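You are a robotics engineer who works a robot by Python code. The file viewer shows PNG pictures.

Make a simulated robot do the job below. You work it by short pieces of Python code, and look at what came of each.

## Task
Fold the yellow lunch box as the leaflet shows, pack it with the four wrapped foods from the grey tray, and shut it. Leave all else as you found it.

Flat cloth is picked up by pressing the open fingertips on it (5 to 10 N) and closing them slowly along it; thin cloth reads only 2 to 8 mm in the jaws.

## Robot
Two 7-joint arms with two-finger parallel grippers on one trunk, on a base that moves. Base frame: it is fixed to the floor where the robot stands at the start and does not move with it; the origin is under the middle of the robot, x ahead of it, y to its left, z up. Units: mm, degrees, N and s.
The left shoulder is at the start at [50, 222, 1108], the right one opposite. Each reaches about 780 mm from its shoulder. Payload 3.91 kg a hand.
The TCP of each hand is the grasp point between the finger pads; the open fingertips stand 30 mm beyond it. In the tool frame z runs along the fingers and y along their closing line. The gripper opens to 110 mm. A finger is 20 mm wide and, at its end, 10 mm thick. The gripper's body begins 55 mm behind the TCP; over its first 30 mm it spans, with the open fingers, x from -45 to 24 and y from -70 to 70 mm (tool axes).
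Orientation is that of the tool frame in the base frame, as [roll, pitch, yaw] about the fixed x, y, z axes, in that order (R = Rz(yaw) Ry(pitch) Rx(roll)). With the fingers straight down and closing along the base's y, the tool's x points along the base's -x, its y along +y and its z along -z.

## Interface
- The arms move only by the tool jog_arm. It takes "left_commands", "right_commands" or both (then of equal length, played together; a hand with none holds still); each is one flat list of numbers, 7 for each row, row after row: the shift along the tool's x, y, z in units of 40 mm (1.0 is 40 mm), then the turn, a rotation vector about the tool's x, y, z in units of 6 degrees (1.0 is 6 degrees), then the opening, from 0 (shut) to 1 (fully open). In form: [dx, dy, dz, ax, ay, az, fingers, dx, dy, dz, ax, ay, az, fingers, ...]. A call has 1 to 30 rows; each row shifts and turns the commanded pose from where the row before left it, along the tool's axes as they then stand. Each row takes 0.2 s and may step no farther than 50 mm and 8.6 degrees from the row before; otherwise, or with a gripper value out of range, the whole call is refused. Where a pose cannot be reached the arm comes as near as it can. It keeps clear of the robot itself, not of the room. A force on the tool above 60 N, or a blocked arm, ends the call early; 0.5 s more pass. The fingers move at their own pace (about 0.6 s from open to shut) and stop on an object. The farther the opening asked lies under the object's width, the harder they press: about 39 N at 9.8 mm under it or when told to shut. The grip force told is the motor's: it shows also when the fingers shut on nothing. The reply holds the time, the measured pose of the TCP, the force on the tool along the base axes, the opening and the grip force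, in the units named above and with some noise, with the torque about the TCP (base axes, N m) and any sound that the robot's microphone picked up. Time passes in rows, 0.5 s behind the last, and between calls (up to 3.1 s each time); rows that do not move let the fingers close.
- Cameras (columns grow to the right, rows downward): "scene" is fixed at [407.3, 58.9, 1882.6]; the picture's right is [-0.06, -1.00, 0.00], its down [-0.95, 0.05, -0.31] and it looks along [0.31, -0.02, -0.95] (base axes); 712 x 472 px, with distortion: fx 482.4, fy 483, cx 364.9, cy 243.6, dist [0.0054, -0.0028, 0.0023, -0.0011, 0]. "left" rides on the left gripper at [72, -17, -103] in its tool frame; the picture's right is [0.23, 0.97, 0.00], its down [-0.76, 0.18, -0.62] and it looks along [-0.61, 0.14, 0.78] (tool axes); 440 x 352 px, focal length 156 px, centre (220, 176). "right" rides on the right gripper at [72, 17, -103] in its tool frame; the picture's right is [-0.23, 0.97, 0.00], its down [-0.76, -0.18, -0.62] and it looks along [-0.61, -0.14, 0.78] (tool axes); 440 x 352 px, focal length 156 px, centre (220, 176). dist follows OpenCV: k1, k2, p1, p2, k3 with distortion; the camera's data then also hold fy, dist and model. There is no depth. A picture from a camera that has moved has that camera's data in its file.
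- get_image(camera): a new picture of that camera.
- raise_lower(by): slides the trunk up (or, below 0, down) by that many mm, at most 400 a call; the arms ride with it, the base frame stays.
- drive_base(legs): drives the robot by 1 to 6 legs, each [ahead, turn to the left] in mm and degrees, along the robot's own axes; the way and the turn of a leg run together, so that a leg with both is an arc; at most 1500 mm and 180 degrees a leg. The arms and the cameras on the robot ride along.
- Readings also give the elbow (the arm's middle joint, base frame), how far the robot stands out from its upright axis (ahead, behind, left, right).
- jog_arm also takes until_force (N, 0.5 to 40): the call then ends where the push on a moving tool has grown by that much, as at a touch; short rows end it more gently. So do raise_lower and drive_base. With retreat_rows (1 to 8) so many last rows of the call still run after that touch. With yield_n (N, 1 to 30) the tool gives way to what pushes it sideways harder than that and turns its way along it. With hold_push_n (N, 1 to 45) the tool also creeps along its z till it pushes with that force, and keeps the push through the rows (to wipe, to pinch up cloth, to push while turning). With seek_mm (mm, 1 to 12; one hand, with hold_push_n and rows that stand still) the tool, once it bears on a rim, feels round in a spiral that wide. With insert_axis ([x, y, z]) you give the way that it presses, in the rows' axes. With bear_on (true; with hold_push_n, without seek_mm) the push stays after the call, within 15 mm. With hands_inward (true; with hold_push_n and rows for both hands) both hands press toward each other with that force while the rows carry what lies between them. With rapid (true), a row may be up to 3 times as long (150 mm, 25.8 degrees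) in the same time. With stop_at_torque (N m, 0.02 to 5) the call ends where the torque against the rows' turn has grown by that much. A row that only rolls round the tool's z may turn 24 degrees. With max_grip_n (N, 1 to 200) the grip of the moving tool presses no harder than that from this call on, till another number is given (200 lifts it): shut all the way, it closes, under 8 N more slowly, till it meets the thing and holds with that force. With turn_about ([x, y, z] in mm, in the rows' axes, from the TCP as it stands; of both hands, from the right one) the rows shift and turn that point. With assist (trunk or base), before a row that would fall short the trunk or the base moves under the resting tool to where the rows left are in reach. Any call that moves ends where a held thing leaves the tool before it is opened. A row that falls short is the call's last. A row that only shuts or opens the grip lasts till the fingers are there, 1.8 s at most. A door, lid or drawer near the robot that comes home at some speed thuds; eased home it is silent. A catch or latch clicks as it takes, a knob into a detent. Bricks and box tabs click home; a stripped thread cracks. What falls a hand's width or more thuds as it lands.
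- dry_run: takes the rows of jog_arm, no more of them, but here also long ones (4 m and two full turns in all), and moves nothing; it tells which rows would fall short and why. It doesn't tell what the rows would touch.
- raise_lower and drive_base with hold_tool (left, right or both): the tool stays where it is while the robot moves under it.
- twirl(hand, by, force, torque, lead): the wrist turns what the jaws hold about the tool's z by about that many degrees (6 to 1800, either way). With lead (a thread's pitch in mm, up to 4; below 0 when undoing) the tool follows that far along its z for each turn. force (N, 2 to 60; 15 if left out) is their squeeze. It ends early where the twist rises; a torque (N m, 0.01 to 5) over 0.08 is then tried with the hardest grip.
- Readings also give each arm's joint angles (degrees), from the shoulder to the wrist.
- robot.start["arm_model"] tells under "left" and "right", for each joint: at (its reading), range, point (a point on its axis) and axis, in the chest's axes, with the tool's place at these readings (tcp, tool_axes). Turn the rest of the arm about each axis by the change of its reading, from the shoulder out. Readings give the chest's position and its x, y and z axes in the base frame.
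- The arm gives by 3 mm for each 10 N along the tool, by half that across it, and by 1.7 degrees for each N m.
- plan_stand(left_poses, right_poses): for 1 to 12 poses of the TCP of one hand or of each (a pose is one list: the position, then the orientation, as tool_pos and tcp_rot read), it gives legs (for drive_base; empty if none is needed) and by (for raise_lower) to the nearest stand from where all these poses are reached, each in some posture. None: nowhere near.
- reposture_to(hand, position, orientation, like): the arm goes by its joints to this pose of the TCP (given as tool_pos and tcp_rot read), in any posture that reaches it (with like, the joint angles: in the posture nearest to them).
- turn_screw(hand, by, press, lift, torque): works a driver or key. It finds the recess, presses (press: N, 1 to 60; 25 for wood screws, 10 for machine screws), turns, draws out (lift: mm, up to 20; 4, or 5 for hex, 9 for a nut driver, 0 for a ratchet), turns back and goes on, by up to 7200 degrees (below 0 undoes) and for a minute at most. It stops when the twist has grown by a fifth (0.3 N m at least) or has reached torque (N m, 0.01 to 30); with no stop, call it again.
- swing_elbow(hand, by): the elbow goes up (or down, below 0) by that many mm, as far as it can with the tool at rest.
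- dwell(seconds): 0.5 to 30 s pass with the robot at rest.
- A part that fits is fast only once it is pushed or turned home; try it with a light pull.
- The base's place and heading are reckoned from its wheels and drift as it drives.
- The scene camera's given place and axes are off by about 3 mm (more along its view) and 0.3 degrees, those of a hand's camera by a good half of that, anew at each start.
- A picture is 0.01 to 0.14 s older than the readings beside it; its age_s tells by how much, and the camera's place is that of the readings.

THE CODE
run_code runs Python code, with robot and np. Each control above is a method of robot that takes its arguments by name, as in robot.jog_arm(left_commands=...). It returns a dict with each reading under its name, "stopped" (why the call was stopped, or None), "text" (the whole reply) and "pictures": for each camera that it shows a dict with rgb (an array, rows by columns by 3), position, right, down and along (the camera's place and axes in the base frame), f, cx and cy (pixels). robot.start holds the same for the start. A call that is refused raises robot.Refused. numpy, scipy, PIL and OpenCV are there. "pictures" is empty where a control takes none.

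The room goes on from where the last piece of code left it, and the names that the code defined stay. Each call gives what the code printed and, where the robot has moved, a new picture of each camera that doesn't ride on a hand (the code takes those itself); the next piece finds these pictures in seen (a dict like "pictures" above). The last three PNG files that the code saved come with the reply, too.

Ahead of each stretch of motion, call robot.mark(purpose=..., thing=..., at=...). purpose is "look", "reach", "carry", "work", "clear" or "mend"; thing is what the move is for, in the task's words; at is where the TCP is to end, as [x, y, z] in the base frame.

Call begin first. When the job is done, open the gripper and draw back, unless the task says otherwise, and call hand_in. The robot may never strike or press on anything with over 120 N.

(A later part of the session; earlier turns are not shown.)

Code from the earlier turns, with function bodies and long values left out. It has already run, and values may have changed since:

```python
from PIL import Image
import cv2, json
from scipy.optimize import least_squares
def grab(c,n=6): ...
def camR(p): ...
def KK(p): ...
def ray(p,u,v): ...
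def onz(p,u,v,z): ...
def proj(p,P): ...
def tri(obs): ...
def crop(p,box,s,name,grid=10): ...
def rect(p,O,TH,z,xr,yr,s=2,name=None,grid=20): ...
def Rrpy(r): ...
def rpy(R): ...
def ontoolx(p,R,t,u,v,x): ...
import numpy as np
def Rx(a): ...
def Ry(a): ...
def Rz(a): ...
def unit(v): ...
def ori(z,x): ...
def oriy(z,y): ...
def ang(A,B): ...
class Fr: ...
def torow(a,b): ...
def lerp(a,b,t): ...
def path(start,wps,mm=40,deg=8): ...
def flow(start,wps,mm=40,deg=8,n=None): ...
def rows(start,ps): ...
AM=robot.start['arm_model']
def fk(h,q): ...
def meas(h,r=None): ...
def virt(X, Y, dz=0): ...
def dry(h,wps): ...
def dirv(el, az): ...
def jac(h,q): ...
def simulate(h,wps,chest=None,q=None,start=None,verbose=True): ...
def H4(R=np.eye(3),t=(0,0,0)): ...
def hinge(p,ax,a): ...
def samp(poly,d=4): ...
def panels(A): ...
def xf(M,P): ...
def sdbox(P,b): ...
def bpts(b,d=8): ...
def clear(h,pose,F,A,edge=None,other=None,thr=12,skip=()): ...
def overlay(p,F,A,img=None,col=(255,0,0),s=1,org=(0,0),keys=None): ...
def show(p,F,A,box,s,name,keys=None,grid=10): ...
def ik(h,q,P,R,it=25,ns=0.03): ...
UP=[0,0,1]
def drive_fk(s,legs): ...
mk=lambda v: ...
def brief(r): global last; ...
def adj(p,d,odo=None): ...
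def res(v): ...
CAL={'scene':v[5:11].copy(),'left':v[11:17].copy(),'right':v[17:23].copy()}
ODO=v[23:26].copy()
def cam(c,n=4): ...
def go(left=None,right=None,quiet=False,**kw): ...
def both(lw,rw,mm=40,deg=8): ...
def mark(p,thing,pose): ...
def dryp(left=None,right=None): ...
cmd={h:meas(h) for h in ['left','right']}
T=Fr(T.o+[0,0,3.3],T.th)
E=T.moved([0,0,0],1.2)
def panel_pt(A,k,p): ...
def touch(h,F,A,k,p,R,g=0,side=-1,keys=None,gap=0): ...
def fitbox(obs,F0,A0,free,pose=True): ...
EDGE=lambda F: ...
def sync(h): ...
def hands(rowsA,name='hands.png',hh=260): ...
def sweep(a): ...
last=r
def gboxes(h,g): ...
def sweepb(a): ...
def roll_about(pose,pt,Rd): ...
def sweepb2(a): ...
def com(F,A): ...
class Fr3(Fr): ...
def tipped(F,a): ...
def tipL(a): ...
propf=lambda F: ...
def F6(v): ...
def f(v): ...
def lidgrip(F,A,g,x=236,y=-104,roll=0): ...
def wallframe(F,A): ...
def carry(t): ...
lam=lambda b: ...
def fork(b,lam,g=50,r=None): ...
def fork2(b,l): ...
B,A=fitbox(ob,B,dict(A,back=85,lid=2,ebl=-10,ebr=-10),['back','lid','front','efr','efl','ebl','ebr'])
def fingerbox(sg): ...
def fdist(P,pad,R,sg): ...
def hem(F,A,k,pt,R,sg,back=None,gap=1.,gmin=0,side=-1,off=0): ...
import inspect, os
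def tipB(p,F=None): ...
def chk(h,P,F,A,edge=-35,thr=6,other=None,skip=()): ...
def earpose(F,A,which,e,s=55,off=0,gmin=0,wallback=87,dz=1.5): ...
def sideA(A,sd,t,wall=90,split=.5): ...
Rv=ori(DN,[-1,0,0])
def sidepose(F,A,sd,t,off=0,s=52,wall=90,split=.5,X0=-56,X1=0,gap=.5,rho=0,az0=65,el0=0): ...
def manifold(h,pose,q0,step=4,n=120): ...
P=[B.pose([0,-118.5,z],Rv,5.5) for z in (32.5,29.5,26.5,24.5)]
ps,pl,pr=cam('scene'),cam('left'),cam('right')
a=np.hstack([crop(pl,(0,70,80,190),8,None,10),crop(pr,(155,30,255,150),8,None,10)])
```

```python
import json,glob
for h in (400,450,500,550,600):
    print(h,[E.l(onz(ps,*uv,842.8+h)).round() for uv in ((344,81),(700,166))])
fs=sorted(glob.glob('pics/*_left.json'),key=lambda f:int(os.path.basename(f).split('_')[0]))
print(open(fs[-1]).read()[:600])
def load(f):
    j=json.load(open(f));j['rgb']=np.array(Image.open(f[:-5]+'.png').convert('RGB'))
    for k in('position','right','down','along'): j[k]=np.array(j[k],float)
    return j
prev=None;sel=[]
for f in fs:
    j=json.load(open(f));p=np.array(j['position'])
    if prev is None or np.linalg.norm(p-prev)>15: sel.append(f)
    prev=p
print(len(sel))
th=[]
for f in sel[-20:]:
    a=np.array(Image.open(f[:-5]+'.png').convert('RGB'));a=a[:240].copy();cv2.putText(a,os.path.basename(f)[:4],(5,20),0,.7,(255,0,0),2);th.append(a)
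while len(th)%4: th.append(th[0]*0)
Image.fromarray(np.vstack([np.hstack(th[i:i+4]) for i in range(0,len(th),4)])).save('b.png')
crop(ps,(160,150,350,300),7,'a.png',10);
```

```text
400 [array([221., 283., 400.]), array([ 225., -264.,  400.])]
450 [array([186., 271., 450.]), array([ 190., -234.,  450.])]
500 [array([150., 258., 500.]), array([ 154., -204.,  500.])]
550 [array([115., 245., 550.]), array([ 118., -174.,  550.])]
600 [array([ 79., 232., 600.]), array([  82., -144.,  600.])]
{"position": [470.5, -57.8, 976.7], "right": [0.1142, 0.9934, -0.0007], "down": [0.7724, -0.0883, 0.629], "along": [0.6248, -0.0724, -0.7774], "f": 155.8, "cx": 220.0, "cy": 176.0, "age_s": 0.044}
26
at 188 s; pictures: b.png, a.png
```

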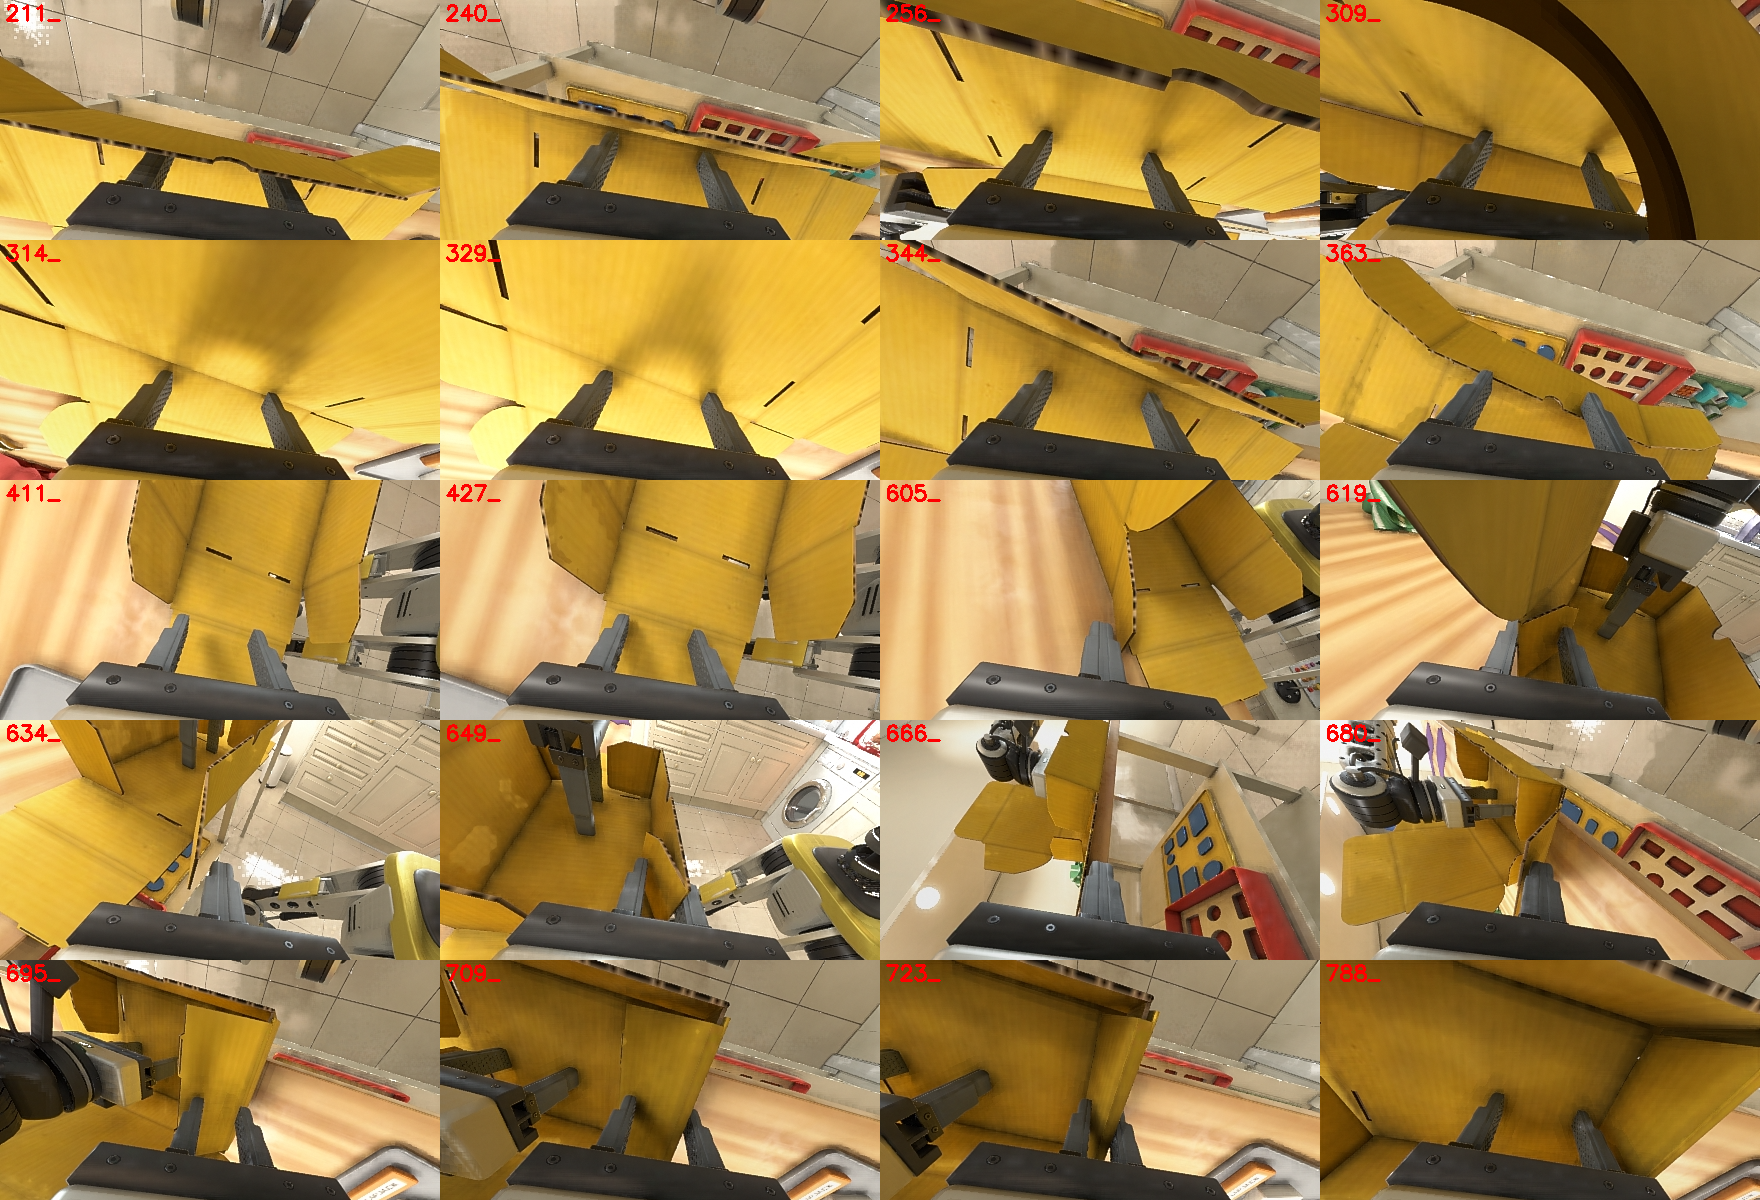

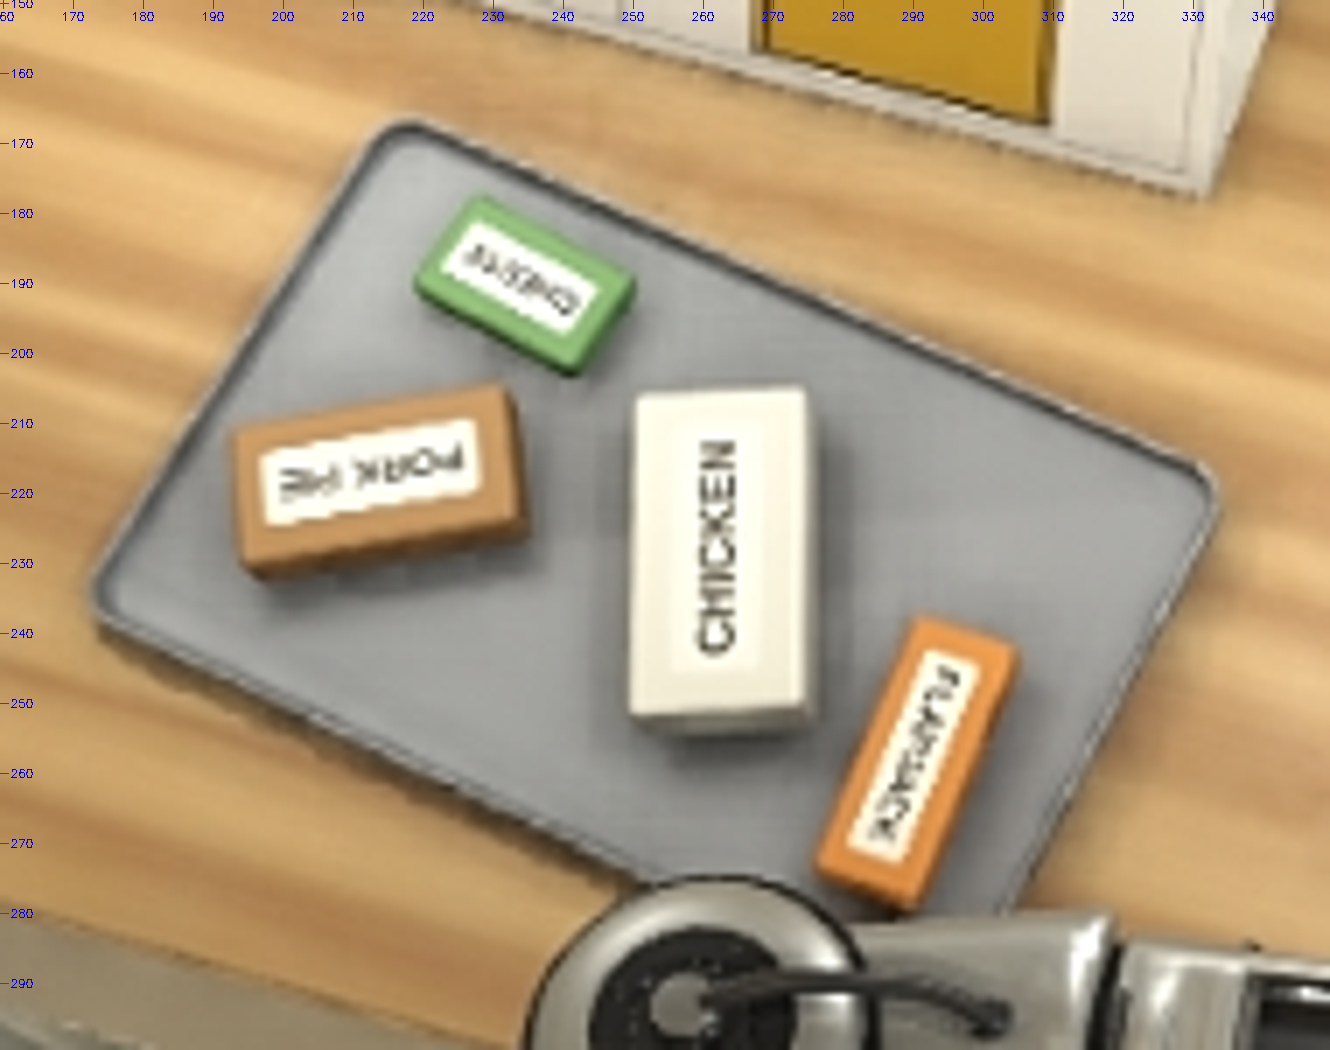

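```python
def loadavg(n,c,k=4):
    fs=[f for f in sorted(glob.glob('pics/*_%s.json'%c),key=lambda f:int(os.path.basename(f).split('_')[0])) if int(os.path.basename(f).split('_')[0])>=n][:k]
    P=[load(f) for f in fs];p=dict(P[0]);p['rgb']=np.mean([q['rgb'].astype(float) for q in P],0).round().astype(np.uint8)
    for kk in('position','right','down','along'): p[kk]=np.mean([q[kk] for q in P],0)
    return adj(p,CAL[c],ODO if c=='scene' else None)
p6=loadavg(666,'left')
for uv in ((5,215),(35,172),(65,128)):
    o=E.l(p6['position']);d=E.R.T@ray(p6,*uv)
    print(uv,[(h,(o+d*(h-o[2])/d[2]).round()[:2]) for h in(400,450,500)])
print([os.path.basename(f) for f in fs if 720<int(os.path.basename(f).split('_')[0])<790])
p7=loadavg(762,'left',3)
a=np.hstack([crop(p6,(0,100,140,260),5,None,20),crop(p7,(300,160,440,320),5,None,20)]);Image.fromarray(a).save('a.png')
crop(p7,(320,180,440,280),12,'b.png',10);
```

```text
(5, 215) [(400, array([159., 307.])), (450, array([213., 302.])), (500, array([268., 297.]))]
(35, 172) [(400, array([157., 200.])), (450, array([211., 181.])), (500, array([265., 163.]))]
(65, 128) [(400, array([153.,  56.])), (450, array([206.,  19.])), (500, array([260., -17.]))]
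['723_left.json', '724_left.json', '725_left.json', '726_left.json', '737_left.json', '738_left.json', '739_left.json', '740_left.json', '751_left.json', '752_left.json', '753_left.json', '754_left.json', '765_left.json', '766_left.json', '767_left.json', '768_left.json', '788_left.json', '789_left.json']
at 188 s; pictures: a.png, b.png
```

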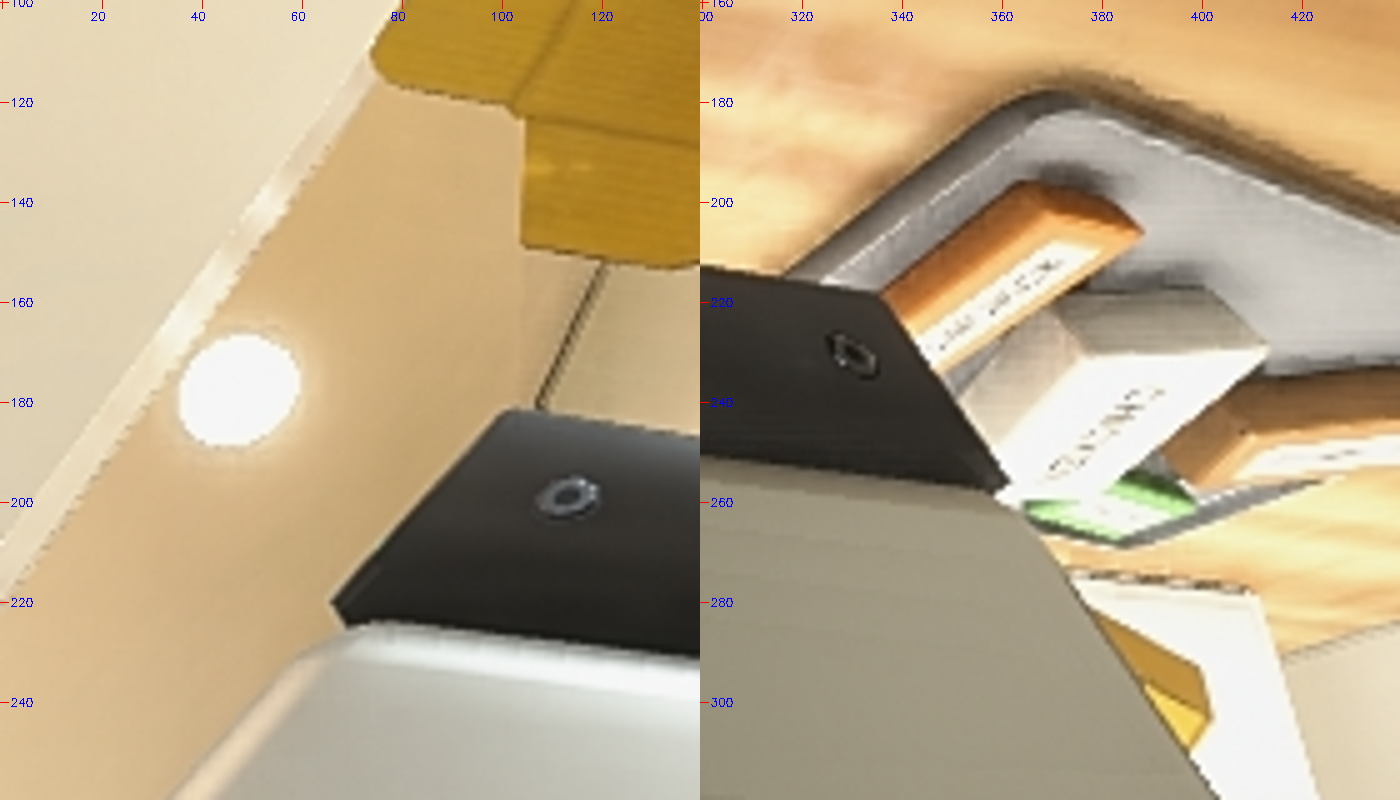

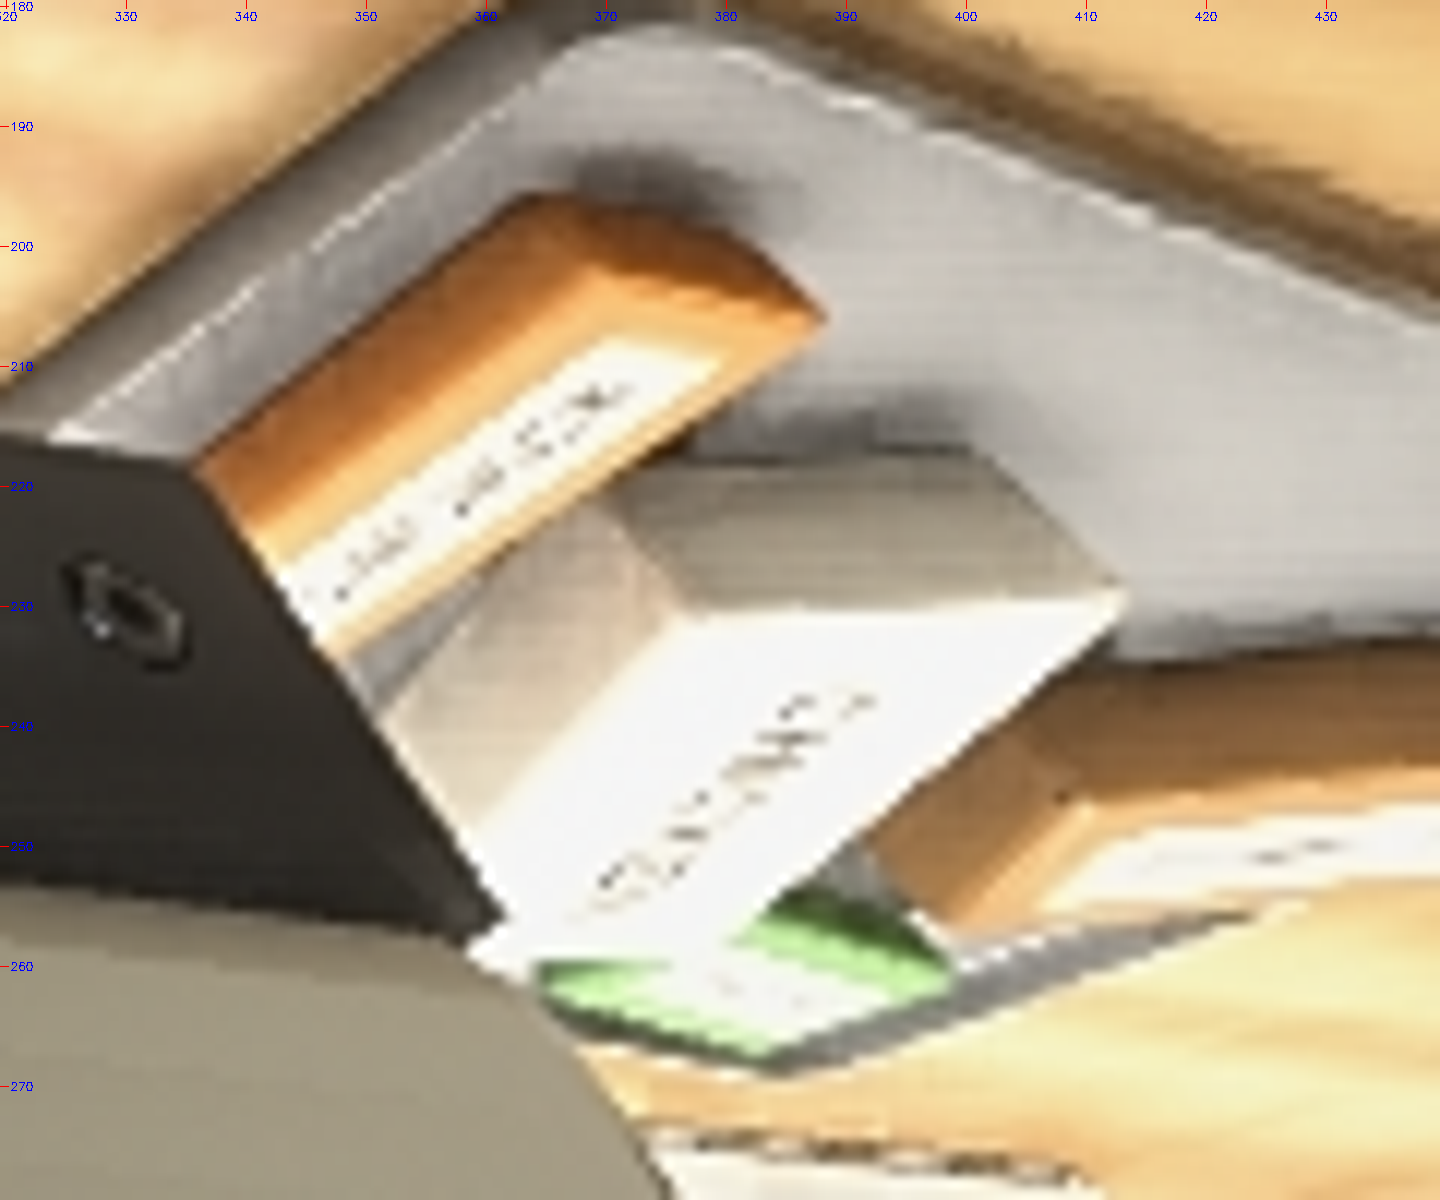

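```python
S=lambda x,y:(x/7+160-.5,y/7+150-.5);Q=lambda x,y:(x/12+320-.5,y/12+180-.5)
# corner key: (sx,sy,top) in the food's own axes (x long)
OBS={'chicken':([52,436,20,115,55,40],[(ps,(1,1,1),S(636,394)),(ps,(1,-1,1),S(806,386)),(ps,(-1,-1,1),S(804,710)),(ps,(-1,1,1),S(629,717)),(ps,(-1,-1,0),S(818,723)),
      (p7,(-1,-1,1),Q(683,620)),(p7,(-1,1,1),Q(1134,597)),(p7,(1,-1,1),Q(465,955)),(p7,(-1,1,0),Q(975,446))]),
 'flapjack':([8,357,0,90,38,20],[(ps,(1,1,1),S(918,612)),(ps,(1,-1,1),S(1020,647)),(ps,(-1,-1,1),S(914,903)),(ps,(-1,1,1),S(813,868)),
      (p7,(-1,-1,1),Q(592,275)),(p7,(-1,1,1),Q(832,318)),(p7,(-1,-1,0),Q(533,186)),(p7,(-1,1,0),Q(738,228))]),
 'pie':([45,550,115,88,55,30],[(ps,(1,-1,1),S(229,427)),(ps,(-1,-1,1),S(508,383)),(ps,(-1,1,1),S(523,518)),(ps,(1,1,1),S(242,569)),(ps,(-1,1,0),S(531,541)),(ps,(1,1,0),S(256,582)),
      (p7,(-1,1,1),Q(1080,800)),(p7,(-1,-1,1),Q(948,942))]),
 'cheese':([128,535,80,68,40,20],[(ps,(1,-1,1),S(474,192)),(ps,(-1,-1,1),S(638,279)),(ps,(-1,1,1),S(573,360)),(ps,(1,1,1),S(410,281)),(ps,(-1,1,0),S(577,379)),
      (p7,(-1,-1,1),Q(530,985)),(p7,(1,-1,1),Q(770,1066)),(p7,(1,1,1),Q(965,975))])}
def fcorner(v,k,z0=1): return E.w(np.array([v[0],v[1],v[5] if k[2] else z0])+Rz(v[2])@[k[0]*v[3]/2,k[1]*v[4]/2,0])
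FOOD={}
for n,(v0,ob) in OBS.items():
    s=least_squares(lambda v:np.concatenate([proj(p,fcorner(v,k,v[6]))[0]-uv for p,k,uv in ob]+[[(v[6]-1)*.15]]),v0+[1]);FOOD[n]=s.x
    print(n,s.x.round(1),s.fun.round(1))
```

```text
chicken [ 62.1 444.2  22.4 106.3  51.7  23.8   0.9] [-1.3  2.  -2.8  0.8 -0.1 -1.1  1.4  0.4 -0.3  0.1  1.6  0.9 -0.1 -0.4 -4.6  1.3 -0.   0.  -0. ]
flapjack [ 19.3 362.6  -2.6  88.8  34.4  12.   -1.3] [ 0.1  0.2 -0.2 -0.2  0.4 -0.3  0.2 -0.1  1.  -0.7 -0.2 -0.1 -0.8 -0.   0.3  0.6 -0.3]
pie [ 58.4 560.1 116.3  89.3  48.4  19.7   3.2] [ 0.2  0.3 -0.4  0.1 -0.5  0.4 -0.3 -0.2  0.2 -0.4  0.2  0.4  0.3  0.5 -0.9 -0.1  0.3]
cheese [140.  543.   77.9  66.   37.5  10.4   2.1] [-0.6 -0.1 -0.2 -0.4  0.3  1.1 -0.4  0.   0.6 -0.2  0.9  0.9 -0.9 -1.  -0.2  0.4  0.2]
at 188 s; pictures: none, as the robot has not moved
```

```python
v0,ob=OBS['chicken'];OBS['chicken']=(v0,[o for o in ob if not(o[0] is p7 and o[1]==(1,-1,1))])
for n,(v0,ob) in OBS.items():
    s=least_squares(lambda v:np.concatenate([proj(p,fcorner(v,k,v[6]))[0]-uv for p,k,uv in ob]+[[(v[6]-1)*.15]]),v0+[1]);FOOD[n]=s.x
    print(n,s.x.round(1),s.fun.round(1))
def wingpose(F,A,sd,w,lam,g=0,u=113,s=36,el=52,back=None):
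    n='wl' if sd>0 else 'wr';Aa=dict(A);Aa[n]=w;Aa['lid']=lam
    if back is not None: Aa['back']=back
    M=panels(Aa)[n];z=np.array([-np.sin(np.radians(el)),-sd*np.cos(np.radians(el)),0]);R=M[:3,:3]@ori(z,[1,0,0])
    return F.pose(xf(M,[[151+u,sd*(111+s),-1]])[0],R,g),Aa
C0=np.array(last['chest position']);Rc0=Rz(last['robot x, y, heading'][2])
def sim2(h,wps,q,dz=0,dx=0):
    C=C0+[0,0,dz]+Rc0@[dx,0,0];q=np.array(q,float);a=wps[0];out=[]
    q,e1,e2,pts=ik(h,q,Rc0.T@(a[0]-C),Rc0.T@a[1],120)
    for b in wps:
        for c in path(a,[b],40,10): q,e1,e2,pts=ik(h,q,Rc0.T@(c[0]-C),Rc0.T@c[1],14)
        out.append((q.round().astype(int).tolist(),round(e1),round(e2)));a=b
    return out
for d,dz in((70,0),(70,100),(110,0),(110,80)):
    F=B.moved([d,0,0]);print('d',d,'dz',dz)
    for h,sd,q in(('left',1,[70,50,-60,90,110,-80,110]),('right',-1,[70,50,-60,90,-70,80,-110])):
        W=[wingpose(F,A,sd,w,lam)[0] for w,lam in((0,6),(45,6),(90,6),(90,30),(90,52))]
        for o in sim2(h,W,q,dz): print('   ',h,o)
```

```text
chicken [ 65.1 443.4  19.5 109.   55.3  22.3  -0.6] [ 0.   0.1  0.1 -0.1  0.4 -0.8  0.2 -0.4  0.2  0.4  0.4 -0.  -0.  -0.5  0.2  0.  -0.2]
flapjack [ 19.3 362.6  -2.6  88.8  34.4  12.   -1.3] [ 0.1  0.2 -0.2 -0.2  0.4 -0.3  0.2 -0.1  1.  -0.7 -0.2 -0.1 -0.8 -0.   0.3  0.6 -0.3]
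pie [ 58.4 560.1 116.3  89.3  48.4  19.7   3.2] [ 0.2  0.3 -0.4  0.1 -0.5  0.4 -0.3 -0.2  0.2 -0.4  0.2  0.4  0.3  0.5 -0.9 -0.1  0.3]
cheese [140.  543.   77.9  66.   37.5  10.4   2.1] [-0.6 -0.1 -0.2 -0.4  0.3  1.1 -0.4  0.   0.6 -0.2  0.9  0.9 -0.9 -1.  -0.2  0.4  0.2]
d 70 dz 0
    left ([89, 40, -70, 74, 114, -85, 126], 0, 0)
    left ([146, 36, -147, 108, 134, -27, 172], 2, 1)
    left ([141, 29, -147, 102, 164, -20, 172], 41, 38)
    left ([39, 29, -58, 140, 164, 100, 61], 24, 9)
    left ([9, 22, -51, 139, 132, 74, 52], 0, 0)
    right ([96, 43, -82, 70, -57, 83, -61], 0, 0)
    right ([101, 56, -87, 108, -86, 61, 7], 0, 0)
    right ([107, 41, -92, 117, -113, 83, 77], 0, 0)
    right ([102, 43, -105, 140, -152, 90, 102], 0, 0)
    right ([116, 5, -147, 141, -164, 112, 155], 8, 3)
d 70 dz 100
    left ([74, 41, -66, 77, 107, -78, 122], 0, 0)
    left ([35, 16, -13, 112, 42, -102, 168], 0, 0)
    left ([24, -23, -9, 119, -25, -105, 172], 12, 5)
    left ([-10, -23, -18, 134, -24, -63, 172], 6, 4)
    left ([-31, -23, -16, 124, -26, -11, 172], 0, 7)
    right ([81, 44, -77, 73, -64, 76, -66], 0, 0)
    right ([83, 57, -83, 110, -100, 53, 8], 0, 0)
    right ([86, 41, -89, 120, -132, 82, 80], 0, 0)
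    right ([114, 21, -143, 135, -164, 83, 138], 0, 0)
    right ([97, 1, -147, 127, -164, 115, 154], 21, 10)
d 110 dz 0
    left ([90, 32, -68, 58, 111, -89, 120], 0, 0)
    left ([138, 34, -142, 99, 132, -30, 172], 0, 0)
    left ([137, 27, -147, 94, 160, -23, 172], 36, 35)
    left ([70, 45, -95, 134, 164, 85, 96], 35, 20)
    left ([12, 19, -45, 133, 138, 69, 50], 0, 0)
    right ([97, 34, -83, 54, -56, 87, -69], 0, 0)
    right ([101, 51, -89, 97, -84, 60, 1], 0, 0)
    right ([107, 38, -94, 108, -113, 79, 72], 0, 0)
    right ([101, 43, -104, 132, -153, 84, 98], 0, 0)
    right ([118, 7, -147, 134, -164, 103, 152], 10, 4)
d 110 dz 80
    left ([79, 33, -65, 62, 106, -83, 116], 0, 0)
    left ([45, 20, -19, 102, 48, -97, 170], 0, 0)
    left ([33, -23, -5, 110, -23, -104, 172], 13, 5)
    left ([1, -23, -14, 129, -23, -68, 172], 8, 4)
    left ([-21, -23, -14, 123, -19, -18, 172], 2, 2)
    right ([86, 35, -80, 57, -62, 81, -72], 0, 0)
    right ([89, 52, -87, 100, -93, 53, 2], 0, 0)
    right ([92, 39, -91, 110, -126, 78, 75], 0, 0)
    right ([105, 34, -127, 129, -164, 79, 118], 0, 0)
    right ([103, 3, -147, 124, -164, 107, 152], 19, 9)
at 188 s; pictures: none, as the robot has not moved
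```

```python
def wingpose(F,A,sd,w,lam,g=0,u=108,s=40,el=52,flip=False):
    n='wl' if sd>0 else 'wr';Aa=dict(A);Aa[n]=w;Aa['lid']=lam
    M=panels(Aa)[n];z=np.array([-np.sin(np.radians(el)),-sd*np.cos(np.radians(el)),0]);R=M[:3,:3]@ori(z,[-1 if flip else 1,0,0])
    return F.pose(xf(M,[[151+u,sd*(111+s),-1]])[0],R,g),Aa
def track(h,W,q,dz=0,dx=0,ns=.25):
    C=C0+[0,0,dz]+Rc0@[dx,0,0];rg=np.array(AM[h]['range']);a=W[0]
    q,e1,e2,pts=ik(h,q,Rc0.T@(a[0]-C),Rc0.T@a[1],150,ns);out=[];we=0;mm=99
    for b in W:
        for c in path(a,[b],30,8):
            q,e1,e2,pts=ik(h,q,Rc0.T@(c[0]-C),Rc0.T@c[1],14,ns);we=max(we,e1,3*e2);mm=min(mm,np.minimum(q-rg[:,0],rg[:,1]-q).min())
        out.append(q.round().astype(int).tolist());a=b
    return round(we),round(mm),out
for d,dz in((70,0),(70,60),(120,-40),(120,0),(120,60),(150,0),(150,60)):
    F=B.moved([d,0,0]);print('d',d,'dz',dz)
    for h,sd,qs in(('left',1,[[70,50,-60,90,110,-80,-60],[20,30,-10,70,60,-90,-20]]),('right',-1,[[70,50,-60,90,-70,80,-60],[20,30,-10,70,-110,90,-20]])):
        W=[wingpose(F,A,sd,w,lam,flip=sd>0)[0] for w,lam in((0,6),(45,6),(90,6),(90,28),(90,49))]
        for q in qs:
            o=track(h,W,q,dz);print('   ',h,o[0],o[1],o[2][0],o[2][2],o[2][4])
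```

```text
d 70 dz 0
    left 0 4 [86, 40, -66, 74, 111, -87, -53] [108, 35, -94, 117, 67, -84, 84] [20, 27, -58, 139, -41, -84, 58]
    left 0 4 [86, 40, -66, 74, 111, -87, -53] [108, 35, -94, 117, 67, -84, 84] [20, 27, -58, 139, -41, -84, 58]
    right 6 0 [97, 43, -85, 70, -56, 82, -63] [110, 41, -96, 118, -112, 80, 79] [118, 7, -147, 142, -164, 107, 154]
    right 6 0 [97, 43, -85, 70, -56, 82, -63] [110, 41, -96, 118, -112, 80, 79] [118, 7, -147, 142, -164, 107, 154]
d 70 dz 60
    left 0 8 [77, 41, -63, 77, 107, -82, -56] [97, 36, -93, 119, 56, -84, 86] [6, 26, -53, 132, -51, -70, 62]
    left 0 8 [77, 41, -63, 77, 107, -82, -56] [97, 36, -93, 119, 56, -84, 86] [6, 26, -53, 132, -51, -70, 62]
    right 18 0 [88, 44, -82, 73, -60, 78, -65] [101, 41, -98, 120, -123, 79, 83] [106, 4, -147, 134, -164, 112, 154]
    right 18 0 [88, 44, -82, 73, -60, 78, -65] [101, 41, -98, 120, -123, 79, 83] [106, 4, -147, 134, -164, 112, 154]
d 120 dz -40
    left 0 10 [94, 28, -66, 50, 110, -94, -62] [110, 32, -91, 102, 71, -83, 73] [49, 33, -70, 134, -21, -93, 71]
    left 0 10 [94, 28, -66, 50, 110, -94, -62] [110, 32, -91, 102, 71, -83, 73] [49, 33, -70, 134, -21, -93, 71]
    right 4 0 [102, 29, -88, 44, -52, 91, -72] [113, 36, -95, 104, -107, 78, 69] [128, 12, -147, 137, -164, 91, 148]
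    right 4 0 [102, 29, -88, 44, -52, 91, -72] [113, 36, -95, 104, -107, 78, 69] [128, 12, -147, 137, -164, 91, 148]
d 120 dz 0
    left 0 12 [88, 30, -65, 54, 109, -91, -63] [104, 33, -91, 105, 65, -82, 75] [33, 31, -62, 131, -31, -84, 66]
    left 0 12 [88, 30, -65, 54, 109, -91, -63] [104, 33, -91, 105, 65, -82, 75] [33, 31, -62, 131, -31, -84, 66]
    right 11 0 [97, 32, -86, 48, -54, 87, -72] [108, 37, -96, 107, -113, 77, 72] [120, 9, -147, 133, -164, 96, 150]
    right 11 0 [97, 32, -86, 48, -54, 87, -72] [108, 37, -96, 107, -113, 77, 72] [120, 9, -147, 133, -164, 96, 150]
d 120 dz 60
    left 0 17 [80, 31, -63, 57, 105, -86, -65] [93, 33, -89, 107, 54, -82, 77] [19, 28, -56, 124, -42, -71, 68]
    left 0 17 [80, 31, -63, 57, 105, -86, -65] [93, 33, -89, 107, 54, -82, 77] [19, 28, -56, 124, -42, -71, 68]
    right 21 0 [90, 33, -84, 52, -58, 82, -74] [99, 38, -97, 109, -122, 74, 76] [109, 6, -147, 126, -164, 100, 151]
    right 21 0 [90, 33, -84, 52, -58, 82, -74] [99, 38, -97, 109, -122, 74, 76] [109, 6, -147, 126, -164, 100, 151]
d 150 dz 0
    left 0 18 [91, 21, -63, 36, 104, -94, -71] [101, 30, -89, 98, 63, -81, 70] [39, 31, -63, 126, -27, -81, 70]
    left 0 18 [91, 21, -63, 36, 104, -94, -71] [101, 30, -89, 98, 63, -81, 70] [39, 31, -63, 126, -27, -81, 70]
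    right 13 0 [97, 20, -85, 26, -56, 93, -81] [106, 35, -96, 99, -112, 74, 68] [120, 10, -147, 127, -164, 90, 148]
    right 13 0 [97, 20, -85, 26, -56, 93, -81] [106, 35, -96, 99, -112, 74, 68] [120, 10, -147, 127, -164, 90, 148]
d 150 dz 60
    left 0 23 [83, 23, -61, 40, 102, -90, -73] [90, 31, -87, 100, 54, -80, 72] [25, 28, -58, 119, -38, -70, 70]
    left 0 23 [83, 23, -61, 40, 102, -90, -73] [90, 31, -87, 100, 54, -80, 72] [25, 28, -58, 119, -38, -70, 70]
    right 23 0 [91, 23, -83, 32, -58, 87, -82] [98, 35, -97, 101, -121, 71, 72] [109, 7, -147, 120, -164, 94, 149]
    right 23 0 [91, 23, -83, 32, -58, 87, -82] [98, 35, -97, 101, -121, 71, 72] [109, 7, -147, 120, -164, 94, 149]
at 188 s; pictures: none, as the robot has not moved
```

```python
m=meas('left');l0=(m[0]-[0,0,9.5],m[1],70/110)
PL=flow(l0,[B.pose([8,52,50],Rv,62),B.pose([5,72,84],Rv,50),B.pose([2,104,90],Rv,40),B.pose([0,119,76],Rv,34),B.pose([0,120,56],Rv,32),B.pose([0,120,38],Rv,30)],24,8)
chk('left',PL,B,A,thr=8)
r0=cmd['right']
PR=[B.pose([0,-119,29],Rv,5.5),B.pose([0,-119.5,31],Rv,30),B.pose([0,-120,33],Rv,36)]
W=[B.pose([-1,-122,82],ori(dirv(86,90),[-1,0,0]),36),B.pose([-10,-160,108],ori(dirv(62,88),[-1,0,0])@Rz(8),30),B.pose([-40,-225,92],ori(dirv(36,80),[-1,0,0])@Rz(30),24),B.pose([-52,-262,58],ori(dirv(20,78),[-1,0,0])@Rz(60),24)]
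PR+=flow(PR[-1],W,32,8)
chk('right',PR[2:],B,A,thr=8)
n=max(len(PL),len(PR));print(len(PL),len(PR))
sv=cmd['left'];cmd['left']=l0
print(dryp(left=PL+[PL[-1]]*(n-len(PL)),right=PR+[PR[-1]]*(n-len(PR))));cmd['left']=sv
simulate('right',W)
Bd=B.moved([112,0,0])
wr0=wingpose(Bd,A,-1,0,6,g=24)[0]
sv=cmd['right'];print(dryp(right=W+[Bd.pose([0,-250,150],ori(dirv(35,90),UP),24),wr0]))
```

```text
8 17
every row is in reach
right 0 [ -55  143   55  115  -67   65 -116] err 0 0 worst 0 elb [ 258. -390.  132.] wr [ 388. -152.   35.]
right 1 [ -48  119   47  119  -54   57 -133] err 0 0 worst 0 elb [ 176. -476.   95.] wr [ 377. -278.   36.]
right 2 [ -34   84   28  118  -47   61 -137] err 0 0 worst 0 elb [  53. -519.  -27.] wr [ 322. -415.  -45.]
right 3 [ -29   66   21  107  -43   72 -121] err 0 0 worst 0 elb [  12. -497. -109.] wr [ 299. -480. -133.]
every row is in reach
at 188 s; pictures: scene
```

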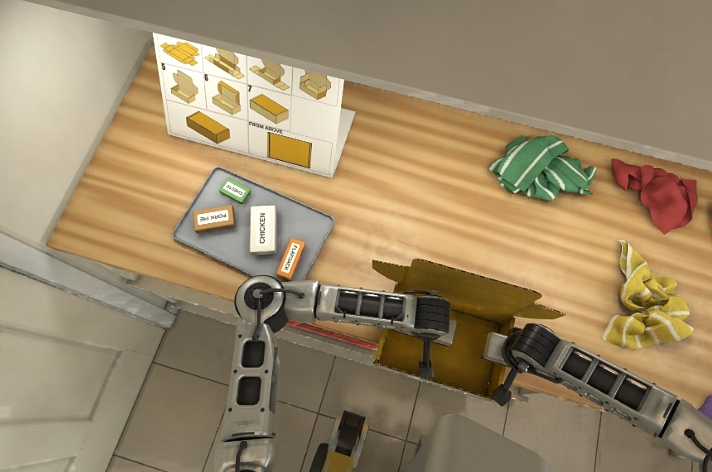

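```python
cmd['left']=l0
PL=flow(l0,[B.pose([8,52,50],Rv,62),B.pose([5,72,84],Rv,50),B.pose([2,104,90],Rv,40),B.pose([0,119,76],Rv,34),B.pose([0,120,56],Rv,32),B.pose([0,120,38],Rv,30)],20,8)
PLL=[l0]*(len(PR)-len(PL))+PL
mark('reach','left wall of the lunch box, to slide the box back',PL[-1])
r=go(left=PLL,right=PR)
ps,pl,pr=cam('scene'),cam('left'),cam('right')
show(ps,B,A,(300,230,620,450),4,'s.png',grid=20)
hands([(pl,pr,B,A)])
```

```text
t 192.9 stopped None
  left tip [ -0.2 121.4  39.8] err [-0.1  1.3  1.8] 0.3 F [-1.2  0.3 -0.6] T [-0.05 -0.01 -0.01] open 29.5 0.1 q [ 82  36 -82 114  85 -96  78]
  right tip [ -51.6 -264.1   57. ] err [ 0.5 -2.  -0.8] 0.6 F [ 0.4  0.8 -0.3] T [0.   0.02 0.  ] open 24.5 0.0 q [ -46   77   29  107  -30   65 -131]
  >> left joints allow a turn about the tool's z of: [250.0, -90.0]
  >> right joints allow a turn about the tool's z of: [310.0, -70.0]
at 193 s; pictures: scene, s.png, hands.png
```

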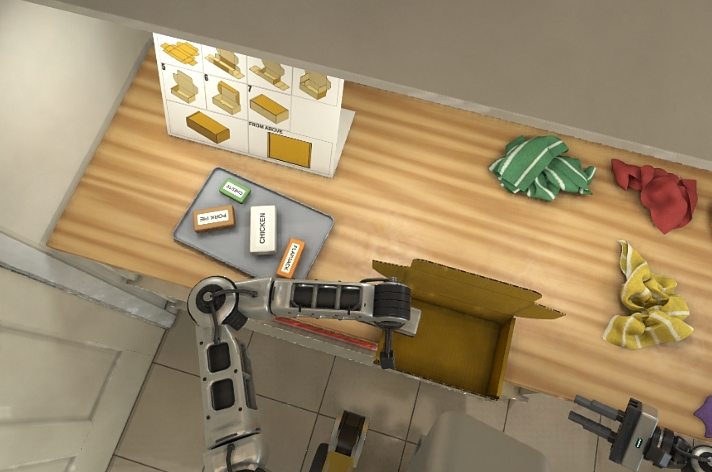

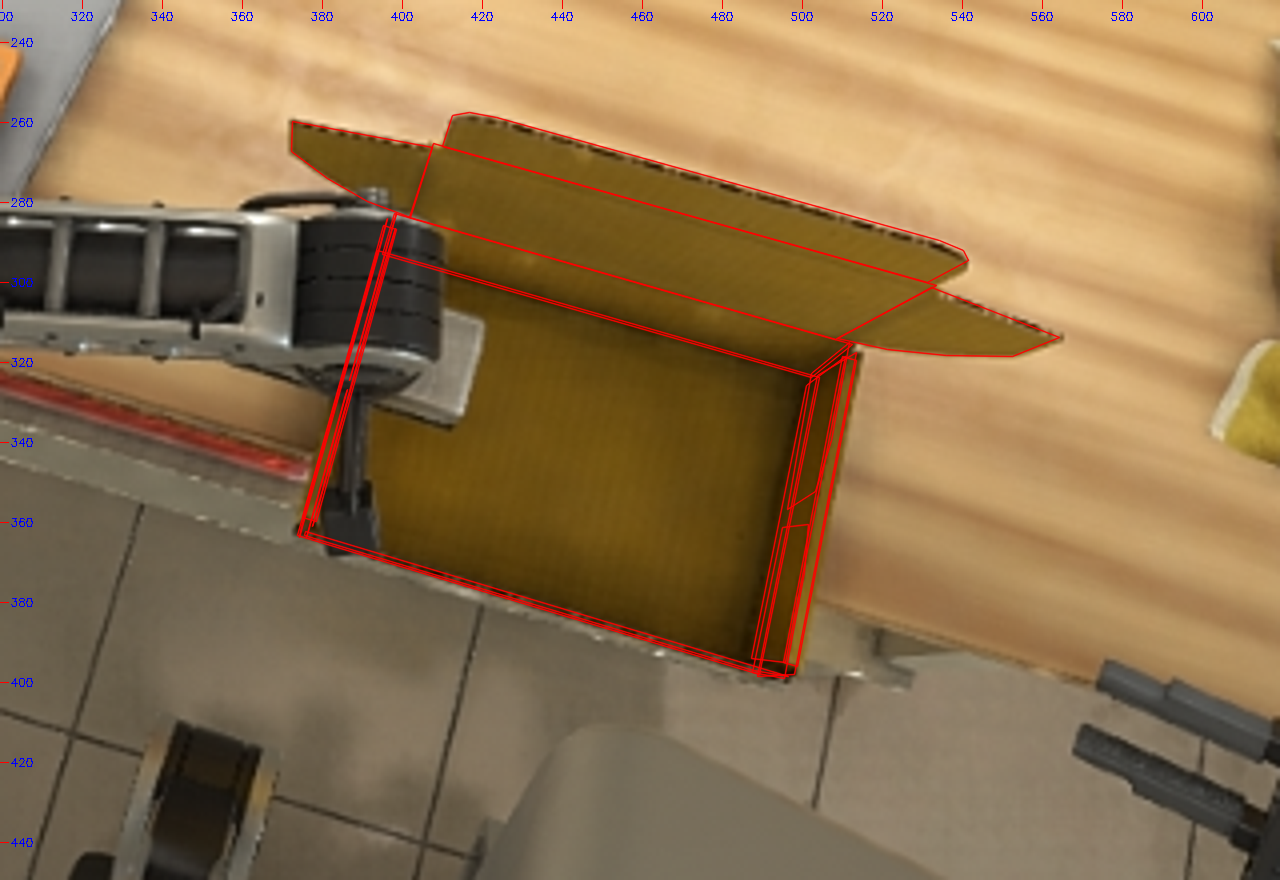

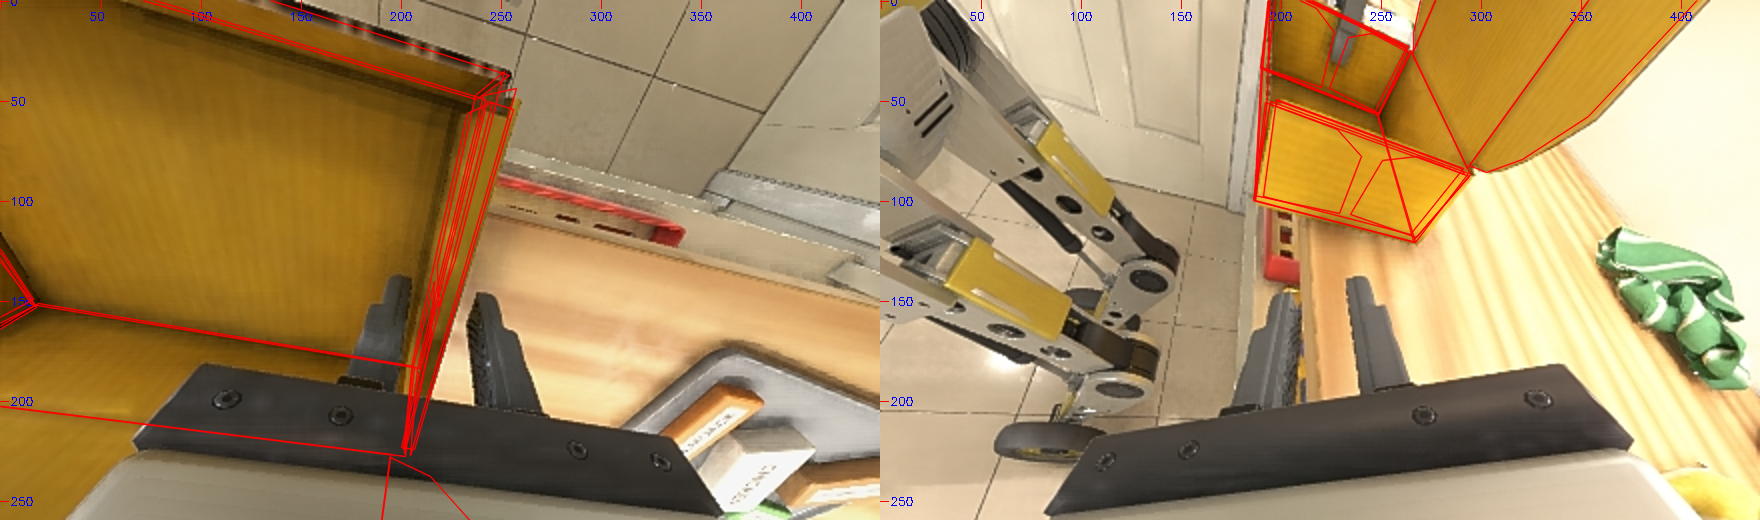

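```python
sync('left');sync('right')
t0=tipB(cmd['left']);g0=B.pose([t0[0],120.3,t0[2]],Rv,5)
r=go(left=[g0]*3)
e0=B.pose([t0[0]+112,120.3,t0[2]+1.5],Rv,5)
mark('carry','lunch box, fully onto the counter',e0)
P=[B.pose([t0[0]+112*s,120.3,t0[2]+1.5],Rv,5) for s in (.07,.2,.37,.55,.72,.87,.97,1)]
r=go(left=P)
Bold=B;B=Bold.moved([112,0,0])
ps,pl,pr=cam('scene'),cam('left'),cam('right')
show(ps,B,A,(300,190,620,410),4,'s.png',grid=20)
hands([(pl,pr,B,A)],hh=300)
```

```text
t 193.6 stopped None
  left tip [  0.3 118.6  39.7] err [ 0.6 -1.8 -0.1] 0.3 F [ 0.5 -0.6  1.3] T [-0.07  0.09 -0.01] open 8.9 15.1 q [ 82  35 -82 113  85 -96  78]
  right tip [ -51.8 -264.1   57. ] err [-0.1 -0.   0. ] 0.1 F [ 0.3  0.6 -0.5] T [ 0.    0.02 -0.04] open 24.5 0.1 q [ -46   77   29  107  -30   65 -131]
  >> left joints allow a turn about the tool's z of: [250.0, -90.0]
t 195.7 stopped None
  left tip [111.9 120.   38.6] err [ 0.2 -0.4 -2.7] 0.3 F [-0.1  0.5  0.1] T [-0.06 -0.03 -0.04] open 9.0 14.9 q [ 83  26 -82  84  84 -95  58]
  right tip [ -51.7 -264.1   56.9] err [ 0.   0.  -0.1] 0.1 F [-0.3 -0.  -0.6] T [ 0.02 -0.02  0.  ] open 24.5 0.0 q [ -46   77   29  107  -30   65 -131]
  >> left joints allow a turn about the tool's z of: [230.0, -110.0]
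at 196 s; pictures: scene, s.png, hands.png
```

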